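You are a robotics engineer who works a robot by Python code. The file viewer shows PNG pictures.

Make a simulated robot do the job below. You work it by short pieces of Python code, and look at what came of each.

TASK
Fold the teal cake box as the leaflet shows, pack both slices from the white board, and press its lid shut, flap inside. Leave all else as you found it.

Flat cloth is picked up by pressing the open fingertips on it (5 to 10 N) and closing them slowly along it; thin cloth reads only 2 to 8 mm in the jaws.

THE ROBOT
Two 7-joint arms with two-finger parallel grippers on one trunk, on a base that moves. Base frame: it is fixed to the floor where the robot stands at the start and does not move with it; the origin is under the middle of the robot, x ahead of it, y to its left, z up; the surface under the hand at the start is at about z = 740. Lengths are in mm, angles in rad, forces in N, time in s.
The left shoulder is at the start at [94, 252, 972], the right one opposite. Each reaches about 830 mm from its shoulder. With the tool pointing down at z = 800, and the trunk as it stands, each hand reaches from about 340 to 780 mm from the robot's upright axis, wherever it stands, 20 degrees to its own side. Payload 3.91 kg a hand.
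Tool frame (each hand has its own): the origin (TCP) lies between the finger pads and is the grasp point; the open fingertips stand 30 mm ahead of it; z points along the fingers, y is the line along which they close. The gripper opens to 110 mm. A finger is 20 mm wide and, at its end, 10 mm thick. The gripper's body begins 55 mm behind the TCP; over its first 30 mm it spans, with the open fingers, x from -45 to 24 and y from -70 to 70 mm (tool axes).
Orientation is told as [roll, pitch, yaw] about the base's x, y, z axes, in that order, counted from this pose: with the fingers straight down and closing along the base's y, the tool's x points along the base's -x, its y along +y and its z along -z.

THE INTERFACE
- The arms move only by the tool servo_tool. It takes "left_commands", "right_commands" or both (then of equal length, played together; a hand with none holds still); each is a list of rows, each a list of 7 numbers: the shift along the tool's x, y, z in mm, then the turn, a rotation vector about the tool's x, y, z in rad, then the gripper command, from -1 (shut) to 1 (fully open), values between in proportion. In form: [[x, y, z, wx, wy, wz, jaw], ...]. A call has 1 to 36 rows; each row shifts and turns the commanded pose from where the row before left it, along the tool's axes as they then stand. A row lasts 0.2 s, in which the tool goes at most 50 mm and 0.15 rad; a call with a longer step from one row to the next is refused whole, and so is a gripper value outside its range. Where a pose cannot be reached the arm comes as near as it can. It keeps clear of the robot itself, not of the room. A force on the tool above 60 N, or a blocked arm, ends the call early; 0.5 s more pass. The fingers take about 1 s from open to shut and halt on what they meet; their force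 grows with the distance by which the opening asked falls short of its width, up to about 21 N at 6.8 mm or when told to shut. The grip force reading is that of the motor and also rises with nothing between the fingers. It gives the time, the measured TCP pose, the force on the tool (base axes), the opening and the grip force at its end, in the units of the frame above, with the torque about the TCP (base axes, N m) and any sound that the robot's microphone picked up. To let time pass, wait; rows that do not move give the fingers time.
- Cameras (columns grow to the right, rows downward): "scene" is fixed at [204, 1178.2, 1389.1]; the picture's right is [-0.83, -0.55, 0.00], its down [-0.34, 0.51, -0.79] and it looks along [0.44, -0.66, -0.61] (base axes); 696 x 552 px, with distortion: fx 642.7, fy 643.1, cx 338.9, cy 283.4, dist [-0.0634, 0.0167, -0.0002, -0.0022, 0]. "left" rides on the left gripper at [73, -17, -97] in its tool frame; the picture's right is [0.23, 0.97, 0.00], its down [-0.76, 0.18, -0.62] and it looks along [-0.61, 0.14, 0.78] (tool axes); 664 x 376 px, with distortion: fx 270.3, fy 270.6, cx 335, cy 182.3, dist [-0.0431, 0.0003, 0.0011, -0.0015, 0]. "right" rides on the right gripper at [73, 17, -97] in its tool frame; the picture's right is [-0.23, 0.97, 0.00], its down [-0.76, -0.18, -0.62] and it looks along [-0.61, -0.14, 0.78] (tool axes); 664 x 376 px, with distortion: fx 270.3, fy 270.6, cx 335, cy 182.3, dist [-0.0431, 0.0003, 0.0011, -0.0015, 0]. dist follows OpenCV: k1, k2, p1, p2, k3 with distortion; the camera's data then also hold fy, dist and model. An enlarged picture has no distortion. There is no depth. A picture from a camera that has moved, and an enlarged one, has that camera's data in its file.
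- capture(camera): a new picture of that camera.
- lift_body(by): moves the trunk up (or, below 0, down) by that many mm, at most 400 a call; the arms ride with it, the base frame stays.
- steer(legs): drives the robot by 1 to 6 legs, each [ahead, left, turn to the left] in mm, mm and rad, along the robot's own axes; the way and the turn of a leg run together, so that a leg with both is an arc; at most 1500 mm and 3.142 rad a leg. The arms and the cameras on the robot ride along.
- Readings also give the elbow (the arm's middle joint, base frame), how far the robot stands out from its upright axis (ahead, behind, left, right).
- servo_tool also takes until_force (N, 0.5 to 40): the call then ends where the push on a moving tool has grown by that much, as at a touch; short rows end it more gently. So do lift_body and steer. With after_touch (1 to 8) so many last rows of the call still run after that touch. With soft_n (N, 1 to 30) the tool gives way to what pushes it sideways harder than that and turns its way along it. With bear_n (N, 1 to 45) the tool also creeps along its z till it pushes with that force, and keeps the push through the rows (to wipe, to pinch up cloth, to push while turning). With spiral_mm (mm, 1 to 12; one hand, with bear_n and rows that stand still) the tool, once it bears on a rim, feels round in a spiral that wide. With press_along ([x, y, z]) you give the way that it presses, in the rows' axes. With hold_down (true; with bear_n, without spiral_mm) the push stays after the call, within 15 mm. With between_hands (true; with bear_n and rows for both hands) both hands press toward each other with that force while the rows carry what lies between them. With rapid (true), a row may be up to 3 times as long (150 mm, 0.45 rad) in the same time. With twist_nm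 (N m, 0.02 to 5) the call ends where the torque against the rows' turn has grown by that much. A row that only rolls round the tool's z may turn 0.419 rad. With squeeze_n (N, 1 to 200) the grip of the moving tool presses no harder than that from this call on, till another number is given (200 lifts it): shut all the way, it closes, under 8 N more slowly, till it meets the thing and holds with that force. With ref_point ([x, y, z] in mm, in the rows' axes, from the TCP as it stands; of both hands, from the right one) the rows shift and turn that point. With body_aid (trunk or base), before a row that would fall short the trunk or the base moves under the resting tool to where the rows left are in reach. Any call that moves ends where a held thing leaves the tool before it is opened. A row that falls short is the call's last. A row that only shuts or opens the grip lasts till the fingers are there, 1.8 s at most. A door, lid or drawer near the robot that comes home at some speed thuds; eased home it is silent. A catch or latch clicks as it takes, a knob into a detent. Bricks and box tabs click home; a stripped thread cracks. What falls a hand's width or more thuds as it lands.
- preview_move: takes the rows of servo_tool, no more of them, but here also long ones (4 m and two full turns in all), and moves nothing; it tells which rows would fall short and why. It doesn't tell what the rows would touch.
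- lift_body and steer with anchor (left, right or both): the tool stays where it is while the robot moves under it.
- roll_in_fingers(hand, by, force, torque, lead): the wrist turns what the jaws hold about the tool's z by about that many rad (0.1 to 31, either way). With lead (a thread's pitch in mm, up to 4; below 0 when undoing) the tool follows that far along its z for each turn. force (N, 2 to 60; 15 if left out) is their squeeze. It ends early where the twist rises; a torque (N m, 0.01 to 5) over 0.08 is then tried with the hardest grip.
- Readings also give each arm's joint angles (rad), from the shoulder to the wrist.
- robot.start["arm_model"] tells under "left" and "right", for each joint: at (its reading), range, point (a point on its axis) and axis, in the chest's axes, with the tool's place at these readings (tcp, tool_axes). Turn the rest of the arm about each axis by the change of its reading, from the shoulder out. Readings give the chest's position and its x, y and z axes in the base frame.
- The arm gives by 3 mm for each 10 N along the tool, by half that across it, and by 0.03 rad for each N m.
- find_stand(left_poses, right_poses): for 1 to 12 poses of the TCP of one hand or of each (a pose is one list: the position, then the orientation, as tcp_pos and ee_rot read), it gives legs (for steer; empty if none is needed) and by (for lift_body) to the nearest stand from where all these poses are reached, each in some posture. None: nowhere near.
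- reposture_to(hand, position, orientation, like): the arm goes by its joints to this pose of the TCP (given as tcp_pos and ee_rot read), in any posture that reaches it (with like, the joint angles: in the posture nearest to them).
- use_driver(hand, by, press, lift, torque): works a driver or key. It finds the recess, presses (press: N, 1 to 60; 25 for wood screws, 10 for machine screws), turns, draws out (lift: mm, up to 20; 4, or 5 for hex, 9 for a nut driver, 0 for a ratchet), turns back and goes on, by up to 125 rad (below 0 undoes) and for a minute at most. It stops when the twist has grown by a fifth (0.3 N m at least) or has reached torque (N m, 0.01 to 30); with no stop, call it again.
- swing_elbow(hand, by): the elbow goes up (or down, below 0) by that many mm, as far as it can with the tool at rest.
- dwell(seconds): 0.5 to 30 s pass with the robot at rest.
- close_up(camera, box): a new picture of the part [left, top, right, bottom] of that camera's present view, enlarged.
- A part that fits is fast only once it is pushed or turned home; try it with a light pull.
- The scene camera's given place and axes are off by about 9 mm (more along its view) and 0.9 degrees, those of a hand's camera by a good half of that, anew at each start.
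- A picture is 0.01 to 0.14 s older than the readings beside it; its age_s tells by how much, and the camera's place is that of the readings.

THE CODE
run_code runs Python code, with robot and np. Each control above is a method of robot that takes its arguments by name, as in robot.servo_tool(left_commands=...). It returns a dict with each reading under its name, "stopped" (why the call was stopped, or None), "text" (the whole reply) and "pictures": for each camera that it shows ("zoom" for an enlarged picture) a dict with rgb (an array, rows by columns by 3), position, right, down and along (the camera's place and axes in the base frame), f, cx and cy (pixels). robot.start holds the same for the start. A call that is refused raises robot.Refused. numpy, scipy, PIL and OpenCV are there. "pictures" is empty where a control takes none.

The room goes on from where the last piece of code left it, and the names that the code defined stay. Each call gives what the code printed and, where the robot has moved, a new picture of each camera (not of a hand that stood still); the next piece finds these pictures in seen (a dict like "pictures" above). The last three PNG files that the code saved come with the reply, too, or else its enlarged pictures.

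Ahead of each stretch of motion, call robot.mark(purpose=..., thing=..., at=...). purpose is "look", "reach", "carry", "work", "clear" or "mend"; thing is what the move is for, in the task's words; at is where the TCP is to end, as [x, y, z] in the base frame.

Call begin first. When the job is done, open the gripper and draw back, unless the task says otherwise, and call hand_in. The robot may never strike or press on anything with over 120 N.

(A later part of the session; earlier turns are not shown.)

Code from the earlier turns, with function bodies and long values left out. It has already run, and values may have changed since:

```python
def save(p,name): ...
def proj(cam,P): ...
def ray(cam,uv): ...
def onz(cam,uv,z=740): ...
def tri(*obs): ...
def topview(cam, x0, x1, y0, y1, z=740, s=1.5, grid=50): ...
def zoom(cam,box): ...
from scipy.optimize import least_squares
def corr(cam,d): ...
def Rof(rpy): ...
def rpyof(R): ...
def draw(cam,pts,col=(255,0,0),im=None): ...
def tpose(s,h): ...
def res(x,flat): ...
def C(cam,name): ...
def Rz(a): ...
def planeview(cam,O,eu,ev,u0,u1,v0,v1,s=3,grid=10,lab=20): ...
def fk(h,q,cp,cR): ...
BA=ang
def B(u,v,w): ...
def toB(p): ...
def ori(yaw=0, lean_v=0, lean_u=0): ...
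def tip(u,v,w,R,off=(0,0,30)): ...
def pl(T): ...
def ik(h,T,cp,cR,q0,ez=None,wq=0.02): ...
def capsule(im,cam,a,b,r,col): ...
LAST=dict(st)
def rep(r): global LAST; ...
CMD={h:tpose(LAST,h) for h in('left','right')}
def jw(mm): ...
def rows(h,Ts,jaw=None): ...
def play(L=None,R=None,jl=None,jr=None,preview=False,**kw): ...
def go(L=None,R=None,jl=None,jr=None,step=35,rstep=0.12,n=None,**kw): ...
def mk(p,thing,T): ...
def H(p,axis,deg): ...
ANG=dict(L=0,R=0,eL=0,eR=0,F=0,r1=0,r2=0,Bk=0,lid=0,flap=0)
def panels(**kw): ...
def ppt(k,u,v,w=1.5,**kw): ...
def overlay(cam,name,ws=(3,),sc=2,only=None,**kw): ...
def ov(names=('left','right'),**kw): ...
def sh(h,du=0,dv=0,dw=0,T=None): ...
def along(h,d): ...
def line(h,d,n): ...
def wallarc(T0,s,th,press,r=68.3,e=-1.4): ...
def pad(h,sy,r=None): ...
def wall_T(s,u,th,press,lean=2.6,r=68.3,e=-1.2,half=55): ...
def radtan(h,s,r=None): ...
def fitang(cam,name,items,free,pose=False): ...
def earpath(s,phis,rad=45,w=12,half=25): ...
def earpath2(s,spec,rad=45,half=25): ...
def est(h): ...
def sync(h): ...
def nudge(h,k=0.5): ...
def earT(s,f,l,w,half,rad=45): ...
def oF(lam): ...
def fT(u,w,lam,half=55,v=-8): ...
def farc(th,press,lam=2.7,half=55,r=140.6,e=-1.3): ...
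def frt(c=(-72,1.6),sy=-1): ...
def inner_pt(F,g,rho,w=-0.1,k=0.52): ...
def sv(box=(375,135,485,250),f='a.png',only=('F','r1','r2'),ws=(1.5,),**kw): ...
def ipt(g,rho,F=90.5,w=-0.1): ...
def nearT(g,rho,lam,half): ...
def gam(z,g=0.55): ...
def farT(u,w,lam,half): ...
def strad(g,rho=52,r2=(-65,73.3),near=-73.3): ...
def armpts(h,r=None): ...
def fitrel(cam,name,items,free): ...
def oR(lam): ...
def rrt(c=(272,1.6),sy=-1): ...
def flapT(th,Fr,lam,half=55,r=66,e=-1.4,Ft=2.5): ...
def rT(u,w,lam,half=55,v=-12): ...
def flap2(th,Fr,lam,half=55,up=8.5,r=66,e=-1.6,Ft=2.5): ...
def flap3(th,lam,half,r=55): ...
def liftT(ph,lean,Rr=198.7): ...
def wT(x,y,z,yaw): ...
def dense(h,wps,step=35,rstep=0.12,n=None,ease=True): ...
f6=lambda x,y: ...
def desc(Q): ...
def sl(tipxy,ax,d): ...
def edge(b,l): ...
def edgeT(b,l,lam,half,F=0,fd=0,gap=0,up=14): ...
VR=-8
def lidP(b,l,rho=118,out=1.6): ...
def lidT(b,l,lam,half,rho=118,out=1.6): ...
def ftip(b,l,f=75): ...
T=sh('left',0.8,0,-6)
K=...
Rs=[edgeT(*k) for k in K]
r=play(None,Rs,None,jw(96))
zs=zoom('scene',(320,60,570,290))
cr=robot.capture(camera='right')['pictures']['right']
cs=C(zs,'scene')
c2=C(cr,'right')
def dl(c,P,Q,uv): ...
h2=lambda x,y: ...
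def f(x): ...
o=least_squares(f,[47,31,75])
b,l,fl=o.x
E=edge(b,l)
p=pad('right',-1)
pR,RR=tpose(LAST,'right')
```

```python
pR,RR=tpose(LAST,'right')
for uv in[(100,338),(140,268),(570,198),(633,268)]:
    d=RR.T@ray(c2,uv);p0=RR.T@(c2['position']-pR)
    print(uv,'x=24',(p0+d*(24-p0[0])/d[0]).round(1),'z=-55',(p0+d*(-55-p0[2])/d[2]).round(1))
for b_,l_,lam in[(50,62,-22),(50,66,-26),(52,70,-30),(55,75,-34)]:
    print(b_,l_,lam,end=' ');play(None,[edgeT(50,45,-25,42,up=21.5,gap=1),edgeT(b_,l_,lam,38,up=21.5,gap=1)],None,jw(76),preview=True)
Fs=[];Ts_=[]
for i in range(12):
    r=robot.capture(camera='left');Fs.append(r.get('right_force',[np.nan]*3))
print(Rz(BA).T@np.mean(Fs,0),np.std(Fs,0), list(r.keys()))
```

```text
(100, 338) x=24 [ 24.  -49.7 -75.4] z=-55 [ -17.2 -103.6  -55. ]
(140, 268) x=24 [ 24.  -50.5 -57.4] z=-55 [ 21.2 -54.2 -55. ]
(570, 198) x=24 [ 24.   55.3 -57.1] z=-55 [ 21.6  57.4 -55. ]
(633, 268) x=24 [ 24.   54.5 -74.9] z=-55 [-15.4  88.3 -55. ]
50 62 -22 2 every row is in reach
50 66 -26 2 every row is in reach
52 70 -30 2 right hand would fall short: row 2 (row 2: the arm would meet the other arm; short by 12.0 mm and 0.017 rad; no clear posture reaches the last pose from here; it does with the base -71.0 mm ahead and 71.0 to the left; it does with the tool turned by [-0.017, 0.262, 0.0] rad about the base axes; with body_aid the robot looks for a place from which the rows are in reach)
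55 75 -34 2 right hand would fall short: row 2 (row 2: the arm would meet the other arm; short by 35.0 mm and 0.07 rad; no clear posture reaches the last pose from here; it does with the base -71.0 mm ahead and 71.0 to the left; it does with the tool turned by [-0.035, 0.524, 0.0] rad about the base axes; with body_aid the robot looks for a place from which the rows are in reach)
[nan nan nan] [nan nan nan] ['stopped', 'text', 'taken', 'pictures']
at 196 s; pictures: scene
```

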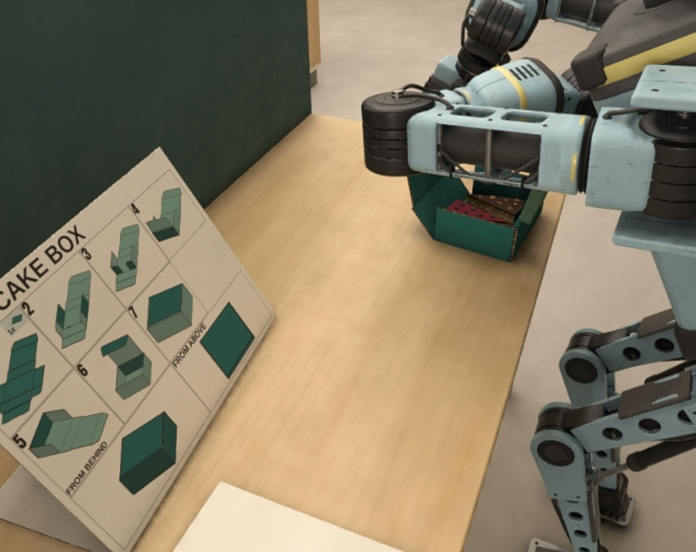

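```python
K=[(48.8,32,-22,48,2.5,60),(49.3,37,-26,46,2.5,58),(50,44.5,-28,43,2.5,56),(50.5,52.5,-26.5,40,2,55),(51,60,-21.5,38,2,54)]
Rs=[edgeT(*k,gap=1.5,up=21.5) for k in K];J=[jw(2*k[3]) for k in K]
K2=[(51.7,66,-15,38),(52.4,71,-8,38),(53.1,76,-1,38),(53.6,79,3,38)]
Rs+=[lidT(*k,rho=111,out=1.0) for k in K2];J+=[jw(2*k[3]) for k in K2]
for T in Rs: print(toB(T[0]).round(1),end=' ')
play(None,Rs,None,J,preview=True)
mk('work','fold the lid of the cake box over',Rs[-1])
r=play(None,Rs,None,J)
ANG.update(Bk=53.6,lid=79)
ov(('right','left'),only=('L','R','Bk','lid','flap'))
sv((320,60,570,290),'c.png',only=('F','r1','L','R','Bk','lid','flap'))
```

```text
[ 92.7  -8.  173.3] [ 82.1  -8.  172.9] [ 65.6  -8.  173.3] [ 48.4  -8.  173.2] [ 31.5  -8.  172.2] [ 19.   -8.  172.9] [ 11.4  -8.  173.1] [  5.1  -8.  172.1] [  1.6  -8.  170.7] 9 every row is in reach
t 198.6 stopped: None
L tip [-75.77  28.99  69.41] rpy [ -0.1 -12.5  -0.4] F [-1.14  0.89 16.2 ] T [ 0.09 -0.18 -0.05] w 55.8 0.1
R tip [ -0.4   -9.18 139.83] rpy [ 2.7  0.  90. ] F [ 0.03 -0.9   1.4 ] T [-0.03 -0.07 -0.05] w 76.6 0.5
  >> right joints allow a turn about the tool's z of: [1.222, -3.142]
    right meas-cmd [-0.57 -1.18 -0.86]
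at 199 s; pictures: scene, right, a.png, b.png, c.png
```

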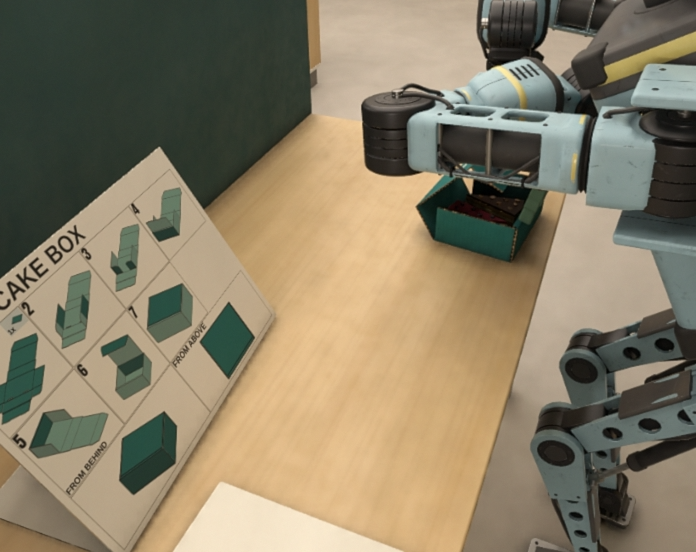

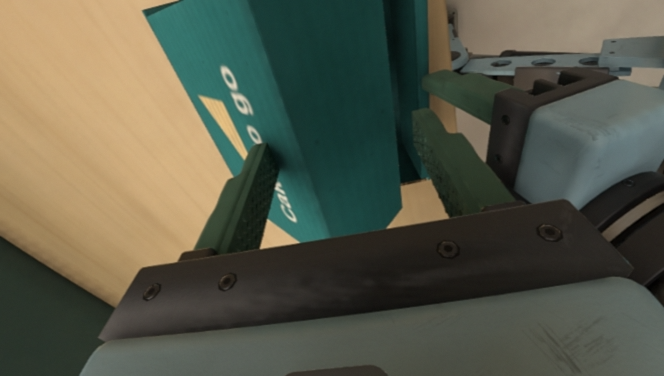

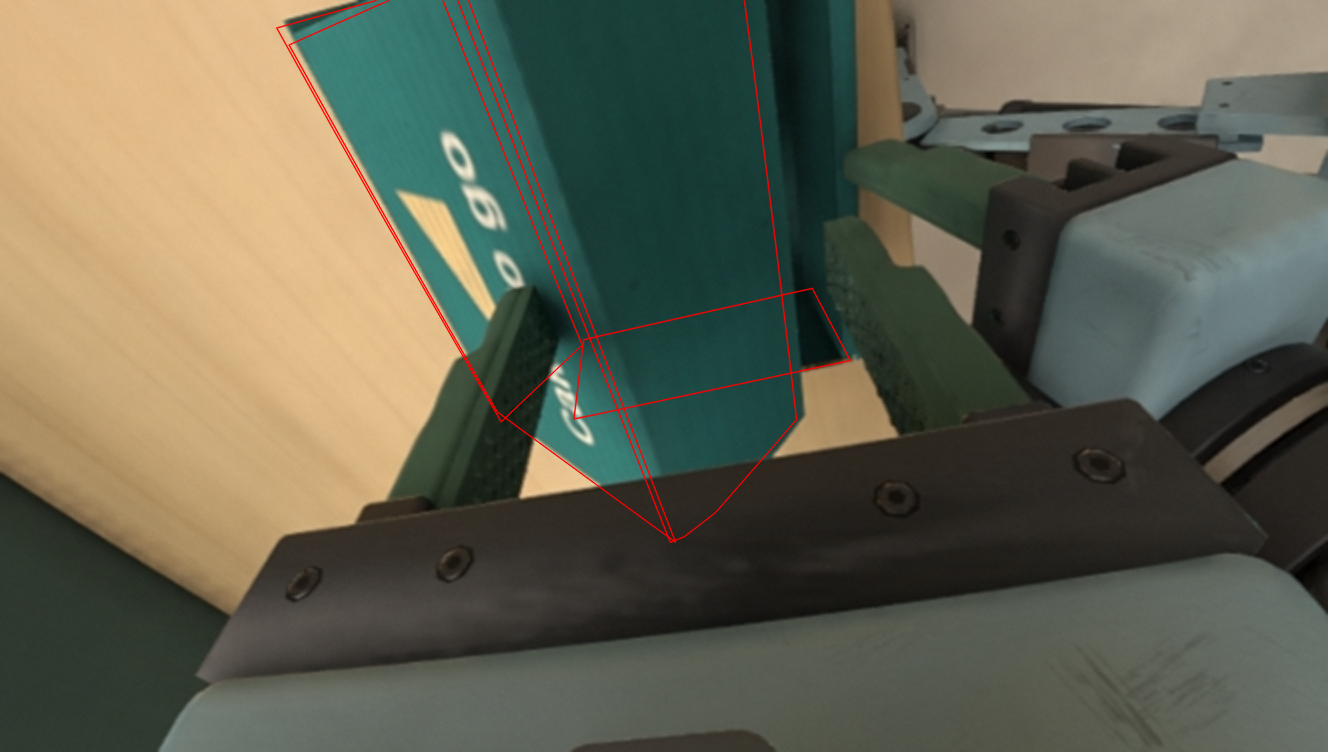

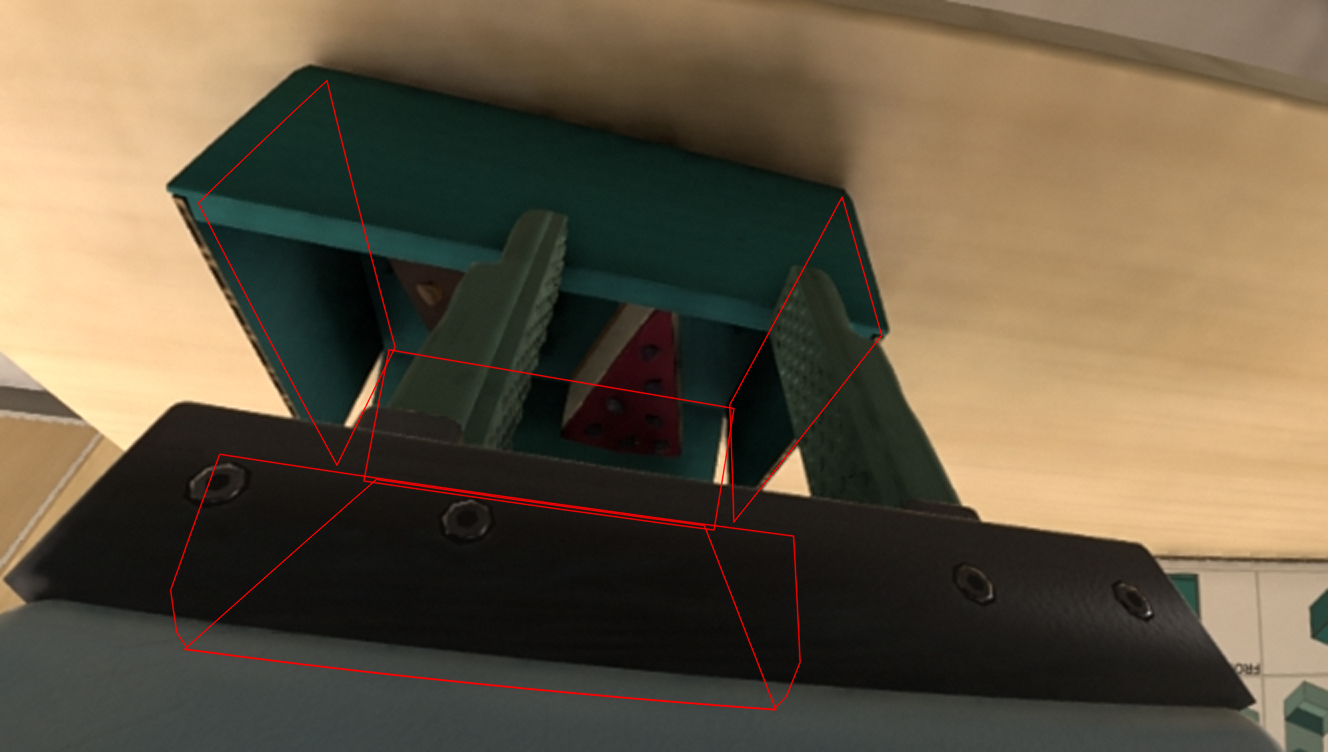

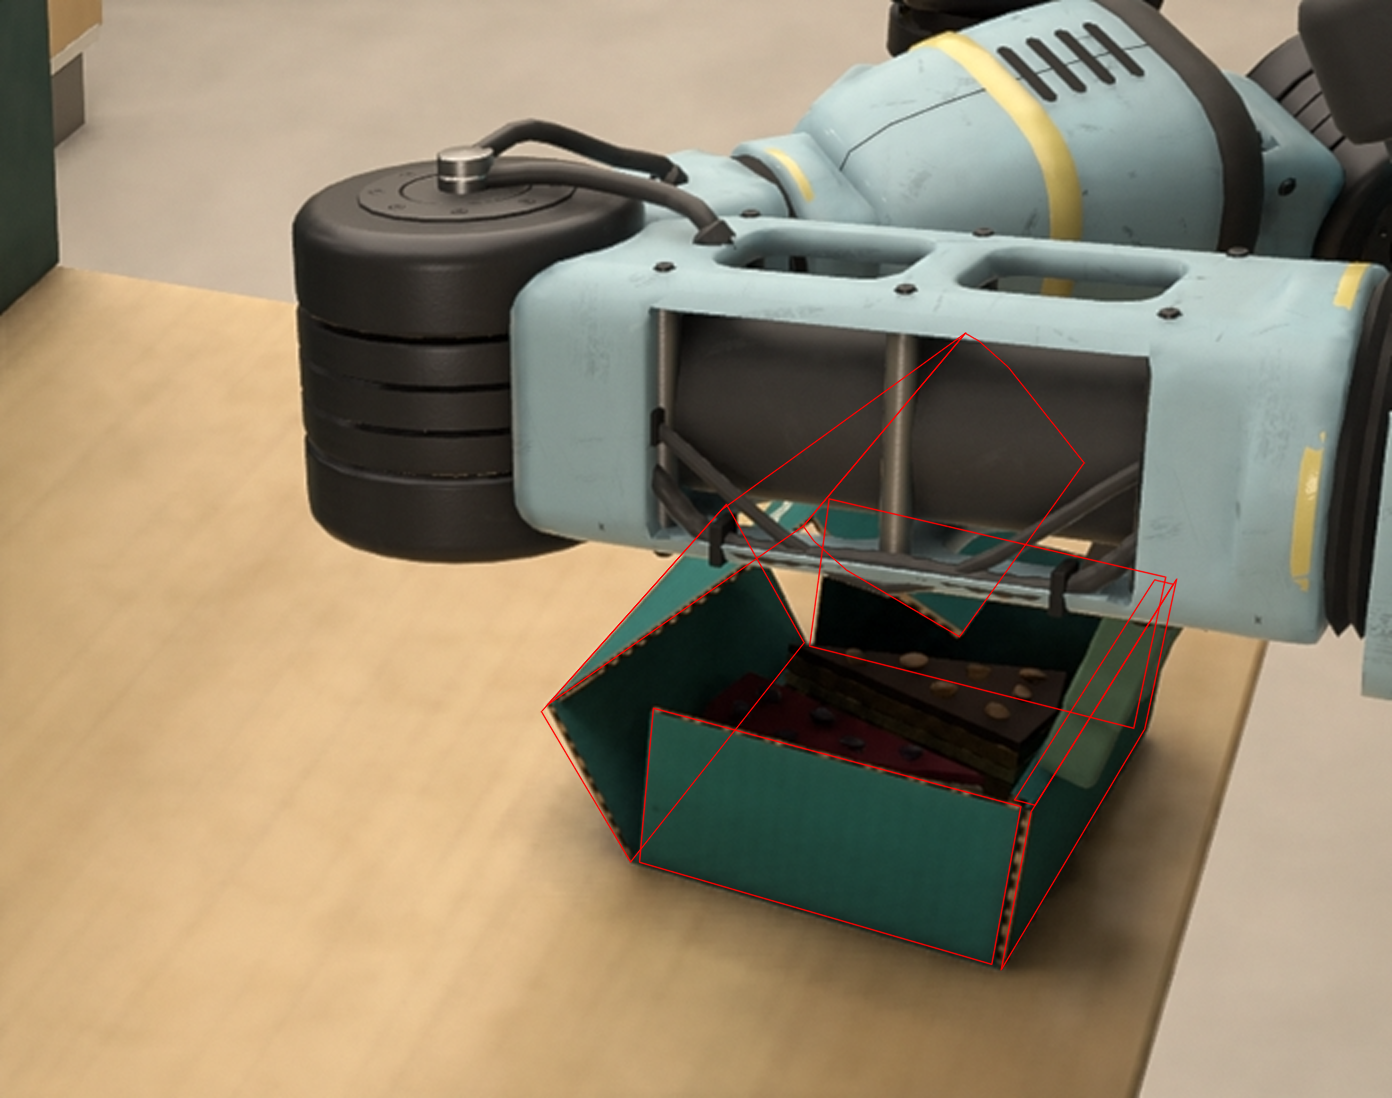

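```python
def lidG(b,l,lam,half,rho=None,out=1.0):
    rho=rho or RHO;g=b+l-90+lam;e=8 if g>90 else 0
    p=lidP(b,l,rho-e,out);return tip(p[0],VR,p[1],oR(lam),(0,-half-e,30))
p0=lidP(53.6,79,111,1.0)
o=least_squares(lambda x:lidP(56,x[0],x[1],1.0)-p0,[77,108]);print(o.x);RHO=o.x[1]
K=[(56.2,79.5,6.5,36),(56.7,84.3,14,31),(57.2,89,21,25),(58,93,27,20),(60.5,95,31,15),(63,95.3,33,11)]
Rs=[lidG(*k) for k in K];J=[jw(2*k[3]) for k in K]
for k,T in zip(K,Rs): print(toB(T[0]).round(1),ftip(k[0],k[1],79).round(1))
play(None,Rs,None,J,preview=True)
mk('work','tuck the lid flap inside the cake box',Rs[-1])
r=play(None,Rs,None,J)
ANG.update(Bk=63,lid=95.3)
ov(('right','left'),only=('L','R','Bk','lid','flap'))
sv((370,150,570,280),'c.png',only=('F','r1','L','Bk','lid','flap'))
```

```text
[ 76.28 108.22]
[  0.7  -8.  168.3] [-38.9 112.7]
[  3.   -8.  163.9] [-43.8  99.1]
[  6.9  -8.  156.8] [-47.4  85.4]
[  9.7  -8.  148.4] [-49.8  72.7]
[ 10.4  -8.  140.8] [-53.   61.8]
[ 10.5  -8.  135.7] [-55.4  55.5]
6 every row is in reach
t 200.1 stopped: None
L tip [-76.41  28.89  69.4 ] rpy [ -0.2 -12.4  -0.3] F [-1.84  2.24 15.9 ] T [ 0.11 -0.13 -0.03] w 55.8 0.0
R tip [ -6.79  -9.38 111.09] rpy [33.2  0.1 90. ] F [0.93 0.43 1.4 ] T [-0.01 -0.02 -0.01] w 21.9 0.0
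  >> right joints allow a turn about the tool's z of: [3.665, -2.967]
    right meas-cmd [-0.9  -1.32  0.52]
at 200 s; pictures: scene, right, a.png, b.png, c.png
```

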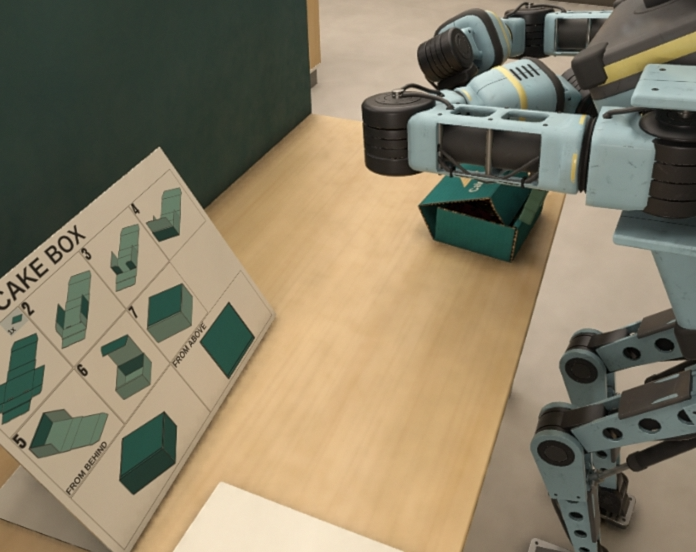

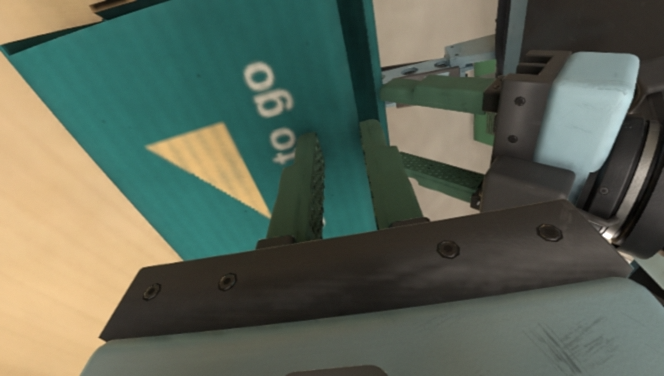

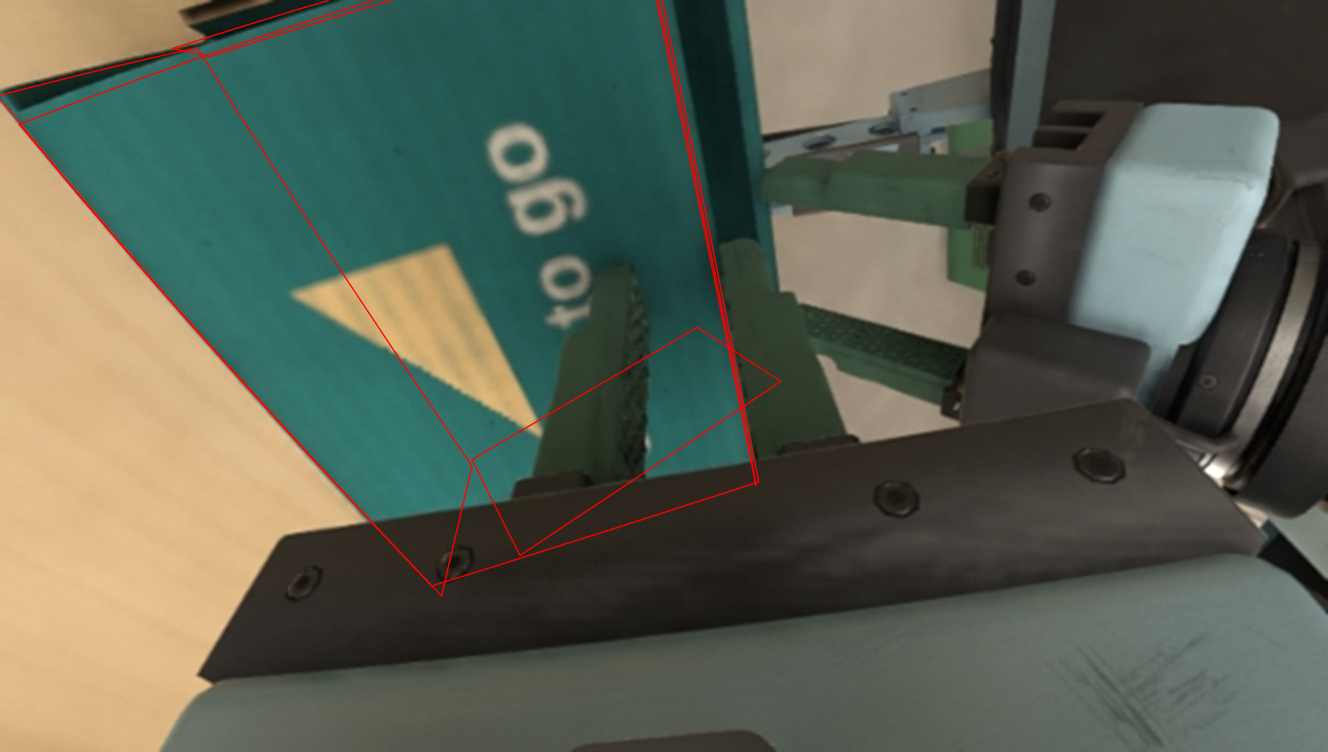

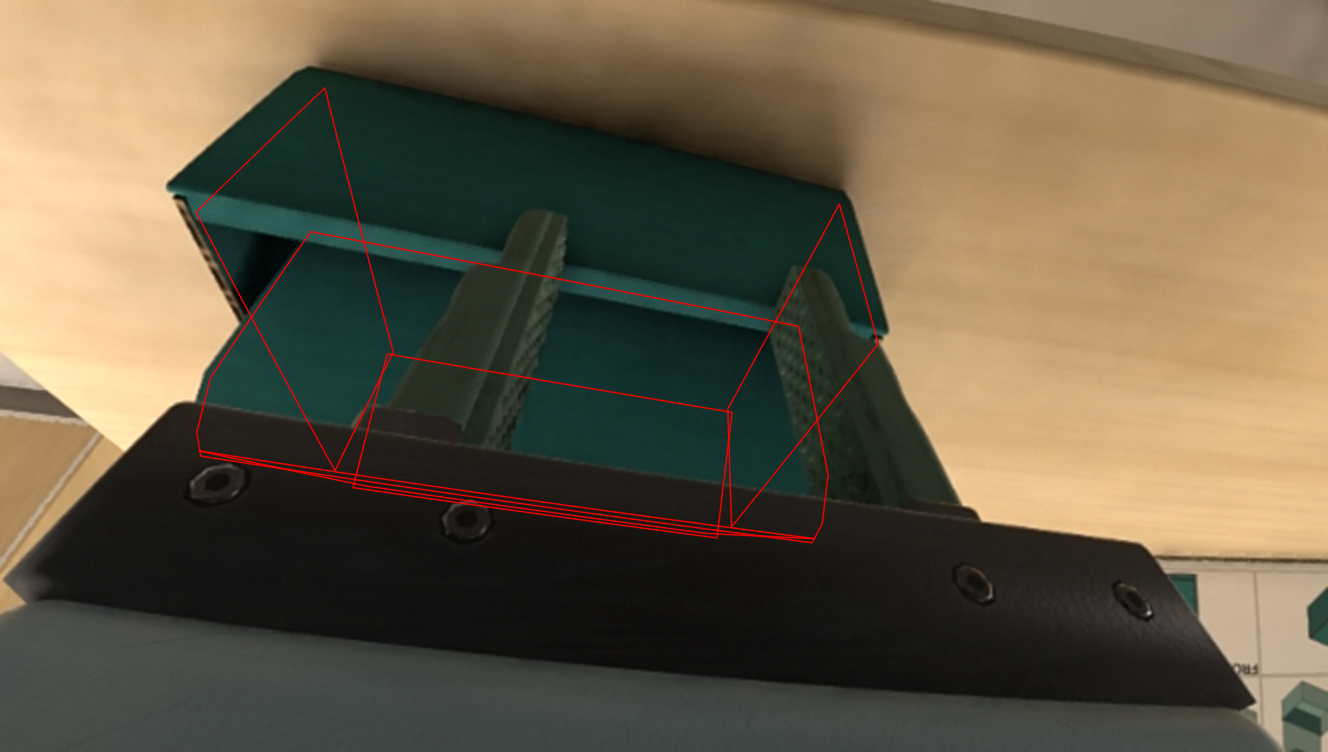

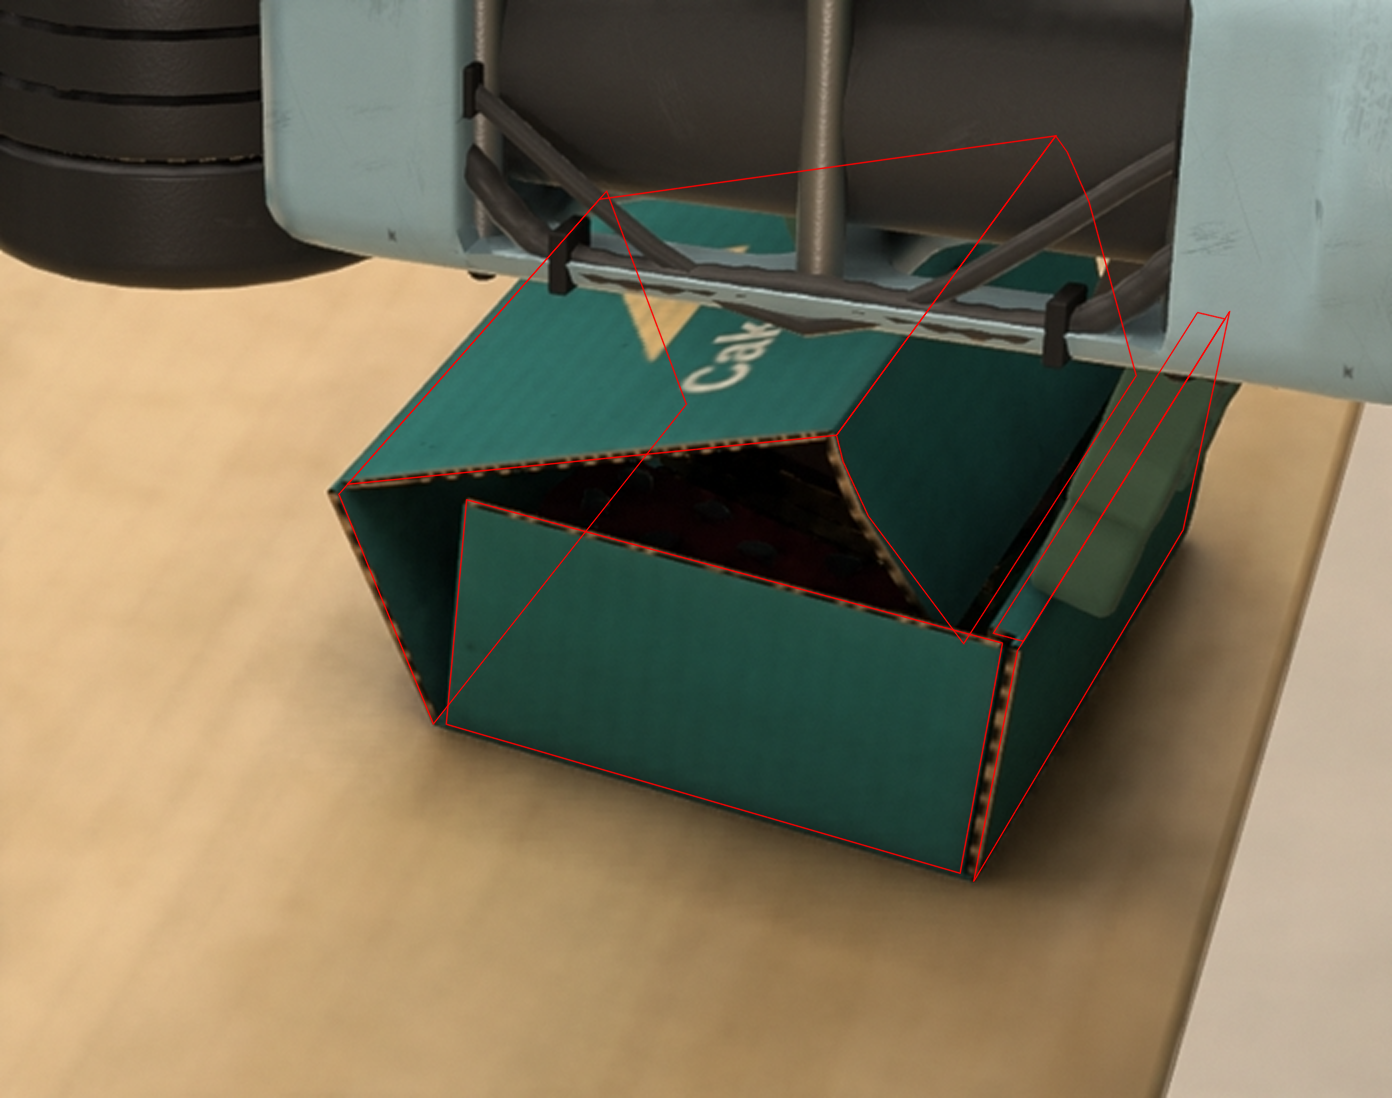

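```python
K=[(65.5,94.8),(69,94),(73,93.2),(77,92.4),(81,91.7),(85,91),(88,90.4),(90.3,89.7)]
Rs=[lidG(b_,l_,33,11) for b_,l_ in K]
Rs+=[sh('right',-1,0,-3,Rs[-1]),sh('right',-1.5,0,-6,Rs[-1])]
play(None,Rs,None,jw(22),preview=True)
mk('work','press the lid of the cake box shut',Rs[-1])
r=play(None,Rs,None,jw(22),until_force=14)
ANG.update(Bk=90,lid=90,flap=90)
ov(('right','left'),only=('L','R','Bk','lid'))
sv((390,160,570,280),'c.png',only=('F','r1','L','Bk','lid'))
```

```text
10 every row is in reach
t 202.8 stopped: None
L tip [-76.41  28.89  69.4 ] rpy [ -0.2 -12.4  -0.3] F [-0.78  1.66 18.  ] T [ 0.08 -0.22 -0.01] w 55.8 0.0
R tip [-45.69  -7.81  78.96] rpy [32.7  0.1 89.9] F [ 2.7 -0.1 11.1] T [-0.02 -0.12  0.01] w 21.1 0.1
  >> right joints allow a turn about the tool's z of: [3.665, -3.142]
    right meas-cmd [0.2  0.21 4.09]
at 203 s; pictures: scene, right, a.png, b.png, c.png
```

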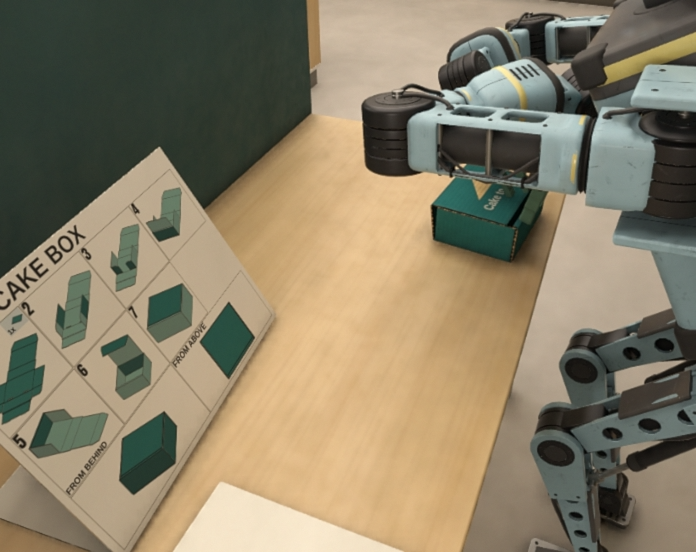

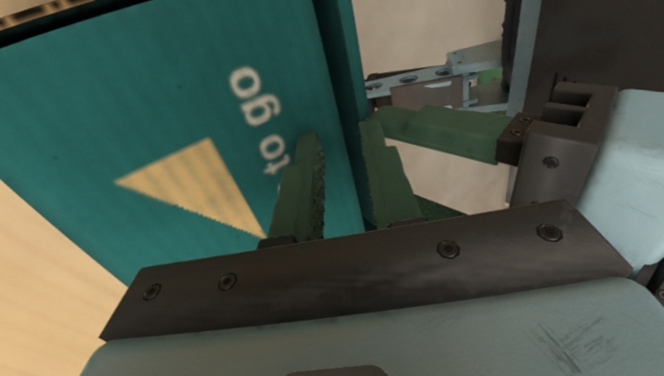

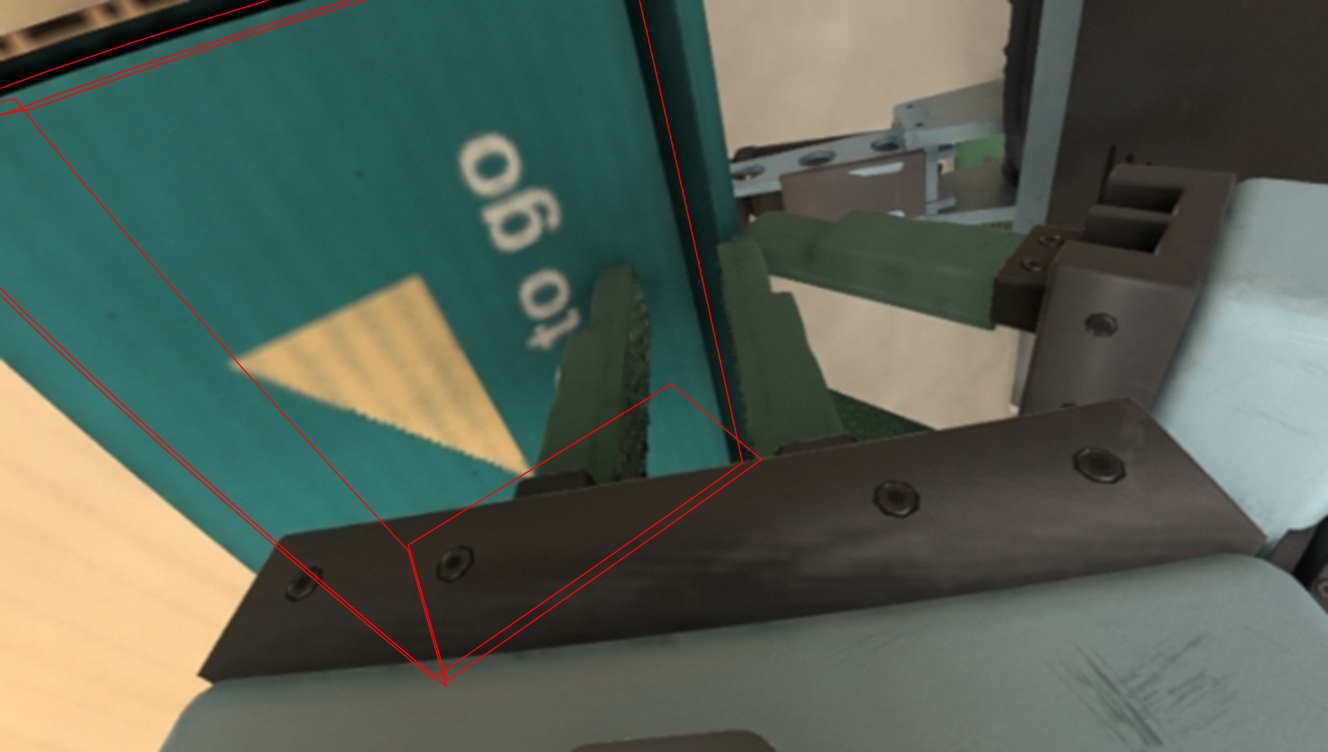

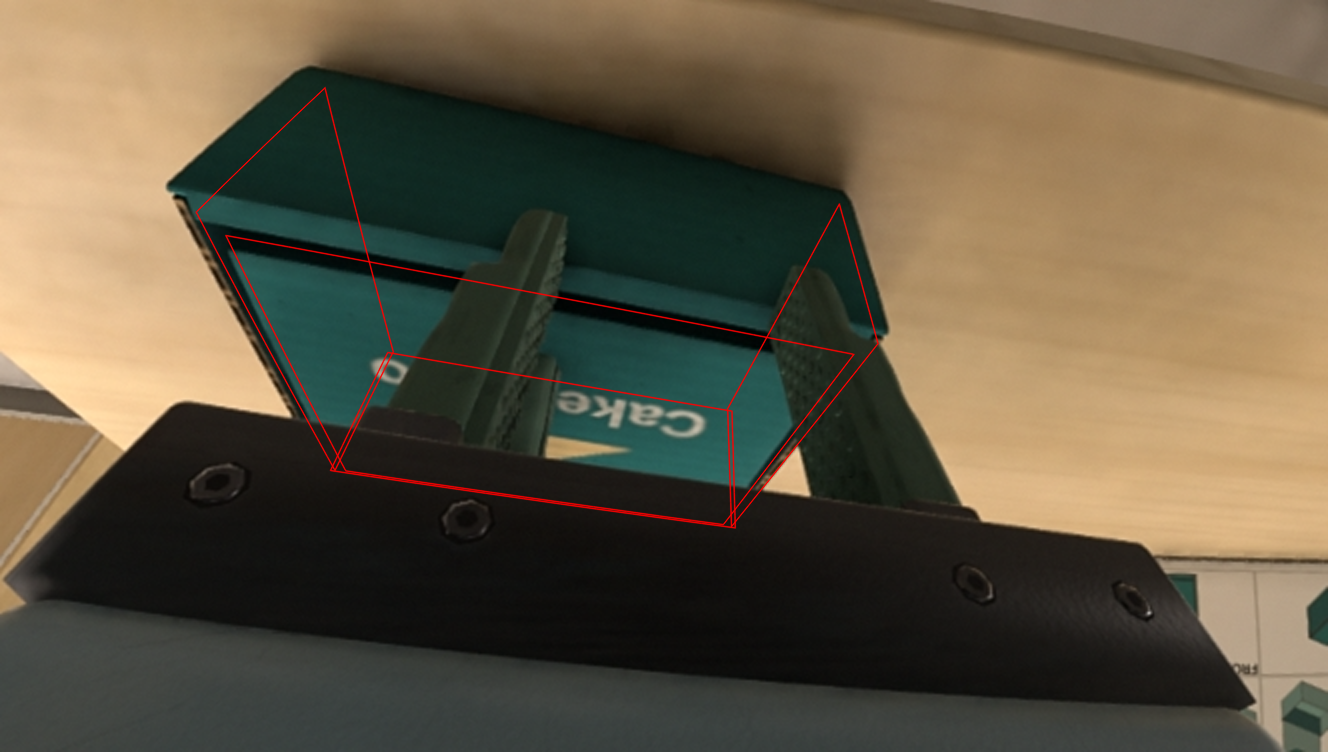

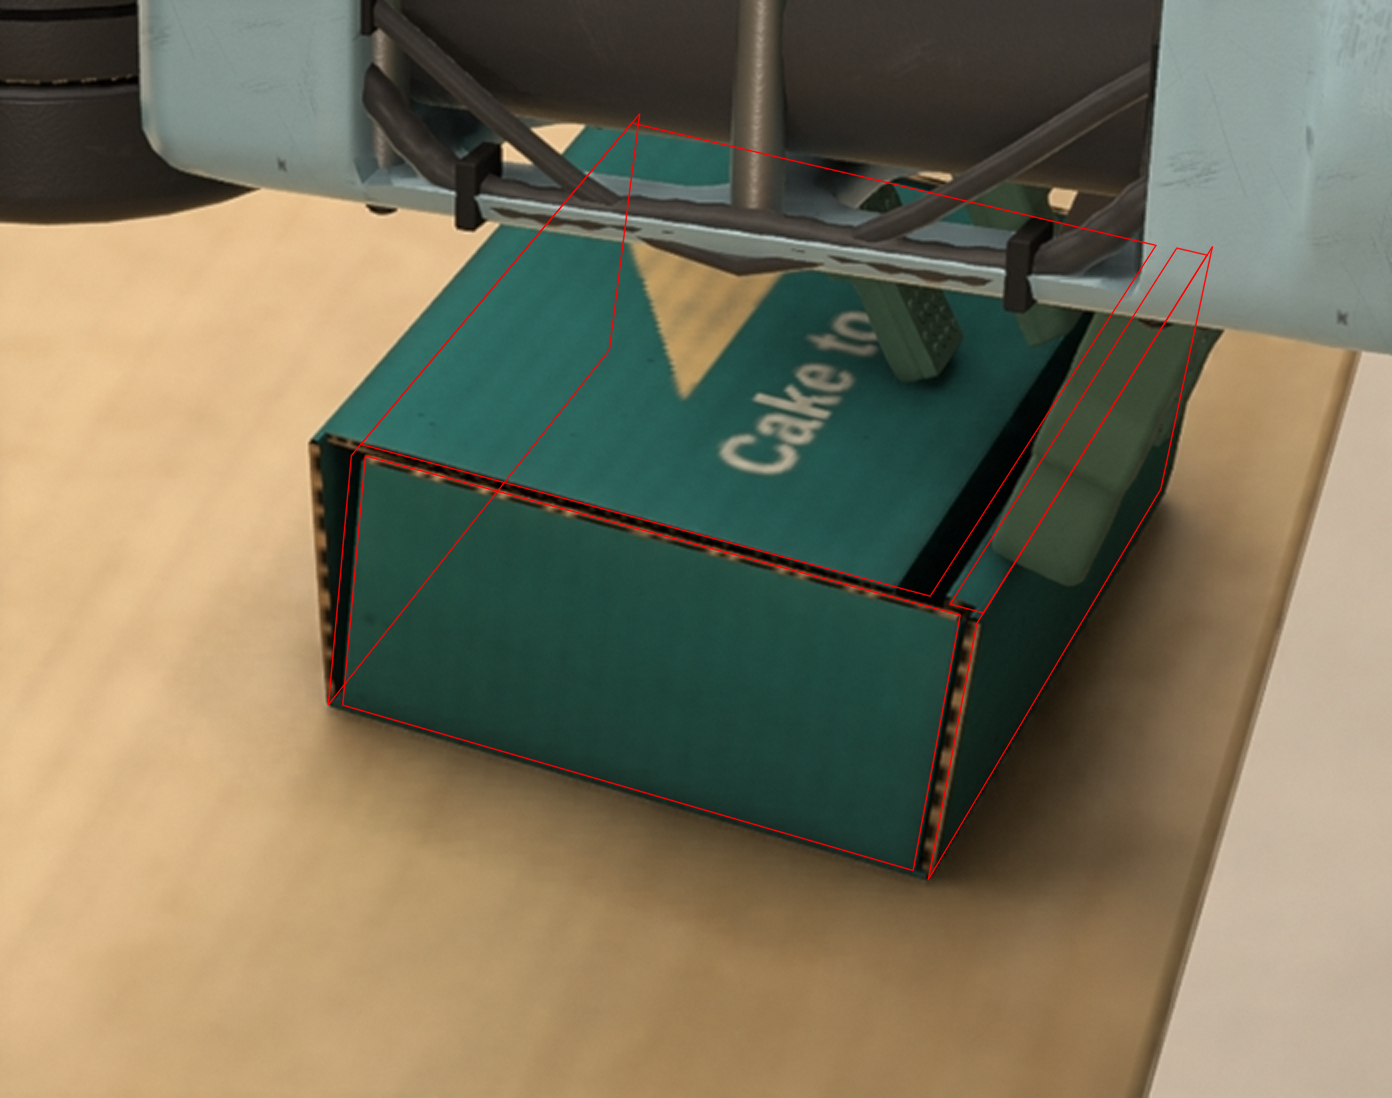

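```python
T0=CMD['right']
Rs=[sh('right',-3.5*s,0,-6.5*s,T0) for s in(.25,.6,.9,1)]
J=[jw(14.5),jw(7),-1,-1]
play(None,Rs,None,J,preview=True)
mk('work','press the lid of the cake box shut',Rs[-1])
r=play(None,Rs,None,J)
ov(('left',),only=('lid',))
sv((390,160,570,280),'c.png',only=('F','r1','L','Bk','lid'))
```

```text
4 every row is in reach
t 203.8 stopped: None
L tip [-76.21  28.87  69.3 ] rpy [ -0.2 -12.4  -0.3] F [-0.96  3.18 17.3 ] T [ 0.08 -0.23 -0.01] w 55.8 0.1
R tip [-46.76  -7.42  73.38] rpy [32.4 -0.5 89.7] F [ 9.21 -1.49 11.8 ] T [-0.05 -0.17  0.01] w 0.1 16.4
  >> right joints allow a turn about the tool's z of: [3.665, -3.142]
    right meas-cmd [2.51 0.3  5.09]
at 204 s; pictures: scene, right, a.png, c.png
```

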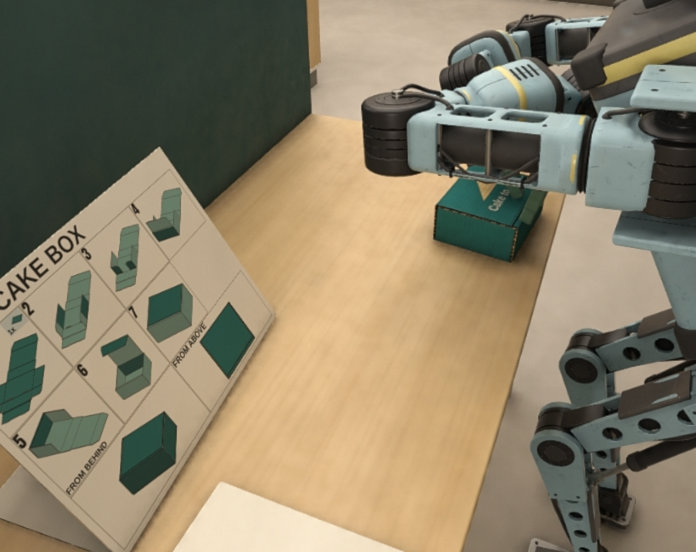

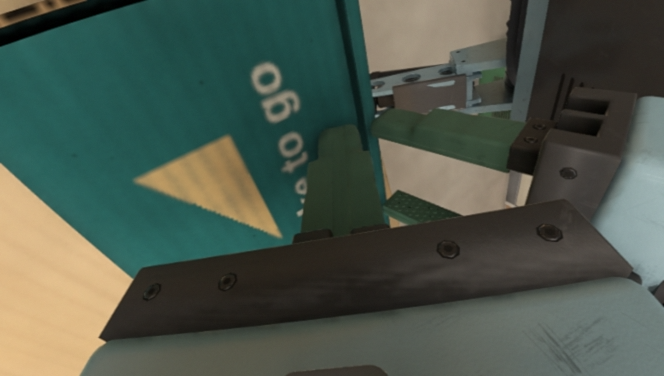

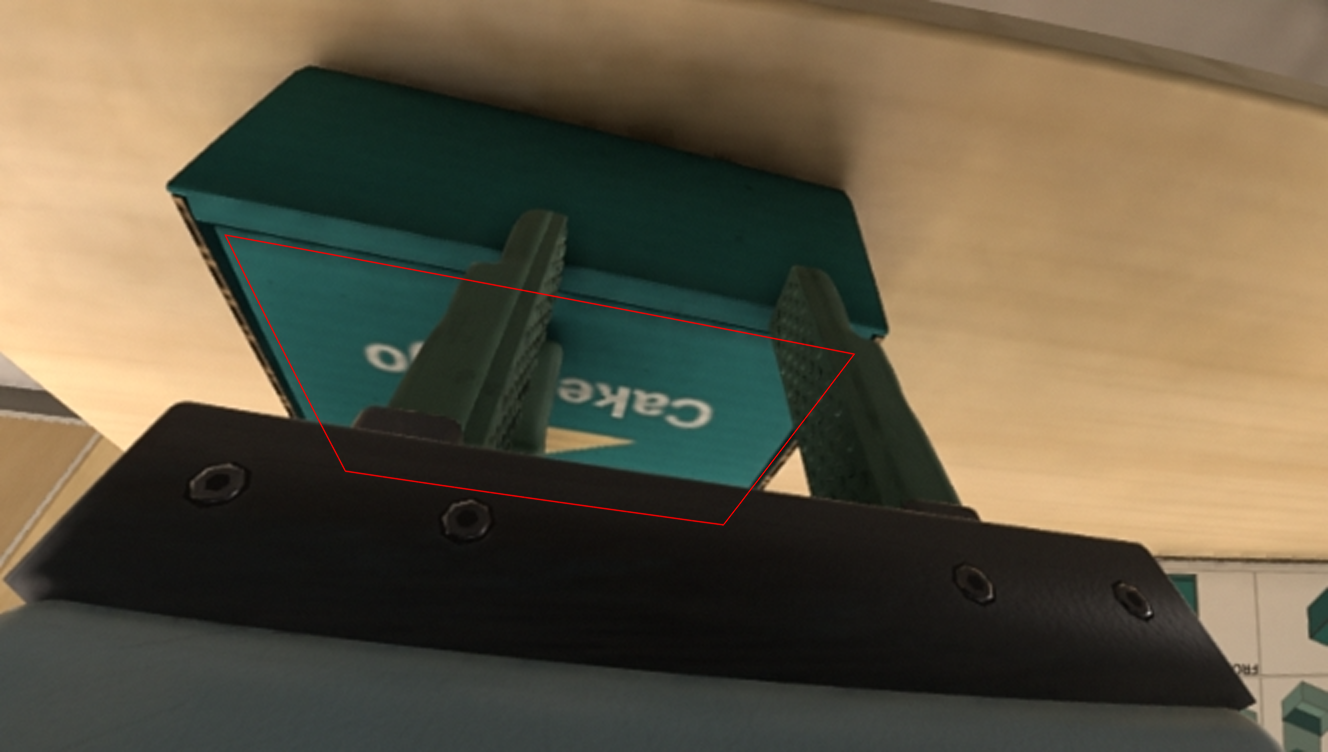

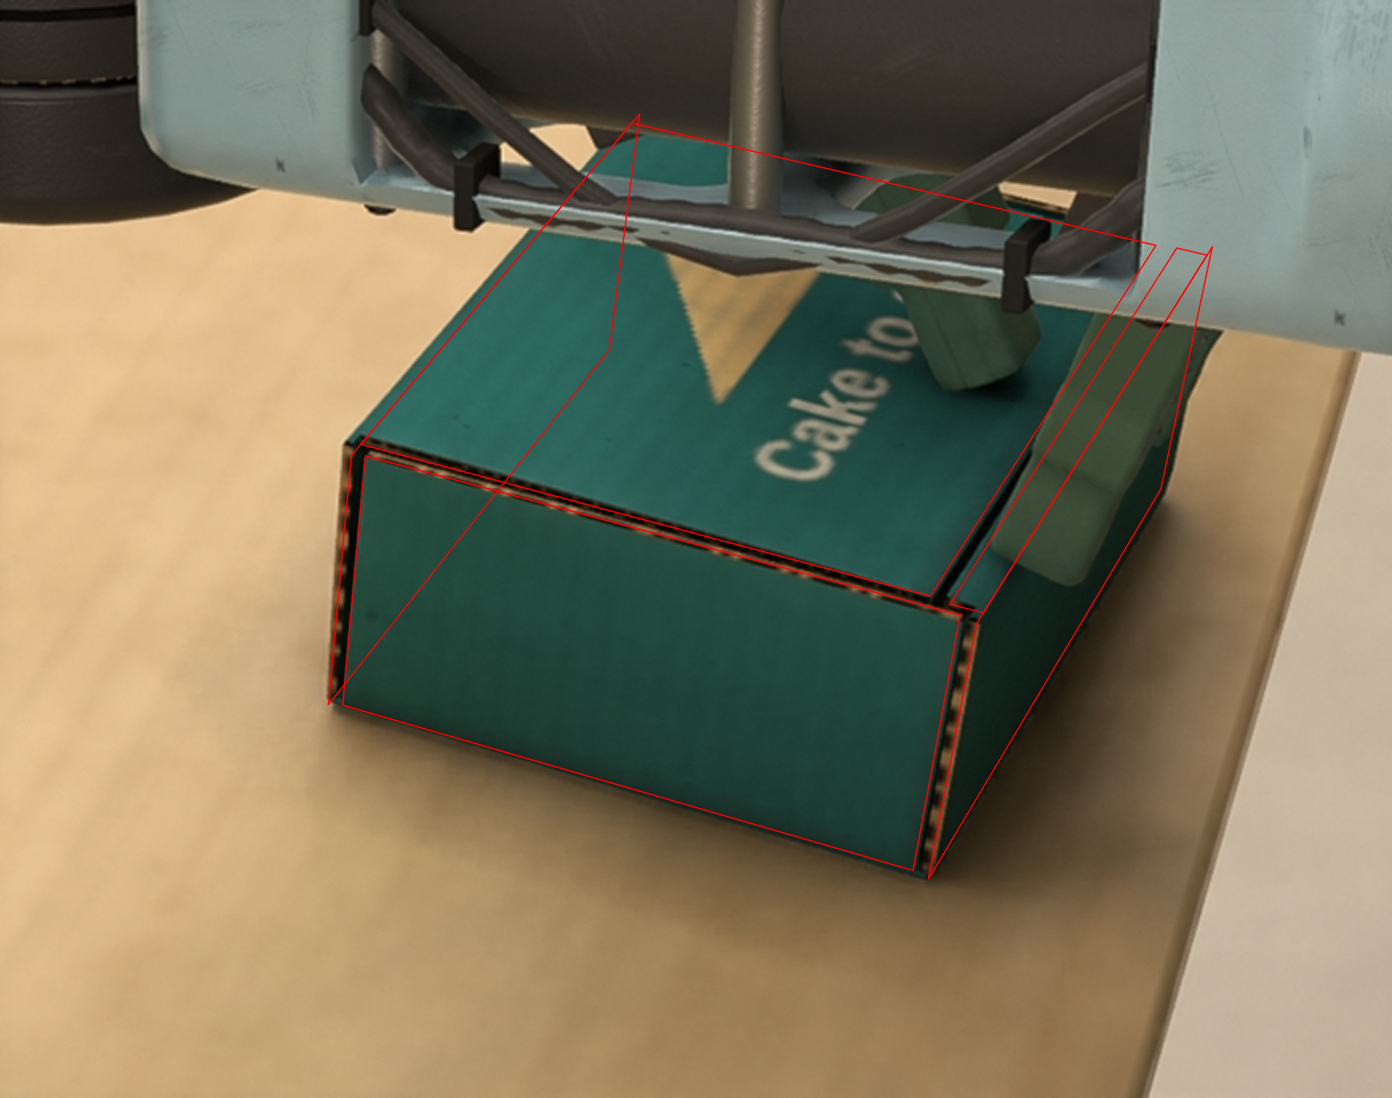

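```python
T0=CMD['right']
Rs=[sh('right',*d,T0) for d in[(1,0,3),(3.5,0,8),(8,0,17),(12,0,24)]]
mk('clear','lid of the cake box',Rs[-1])
r=play(None,Rs,None,[-1,-1,jw(4),jw(10)])
ov(('left',),only=('lid',))
sv((390,160,570,280),'c.png',only=('F','r1','L','Bk','lid'))
```

```text
t 205.0 stopped: None
L tip [-75.98  28.86  69.31] rpy [ -0.2 -12.5  -0.3] F [-0.89  0.17 19.3 ] T [ 0.09 -0.23 -0.05] w 55.8 0.1
R tip [-38.98  -7.25  93.06] rpy [33.1 -0.1 89.9] F [0.71 0.15 0.3 ] T [-0.04 -0.01  0.05] w 10.2 0.0
  >> right joints allow a turn about the tool's z of: [1.92, -3.142]
    right meas-cmd [-1.44  0.7   0.59]
at 205 s; pictures: scene, right, a.png, c.png
```

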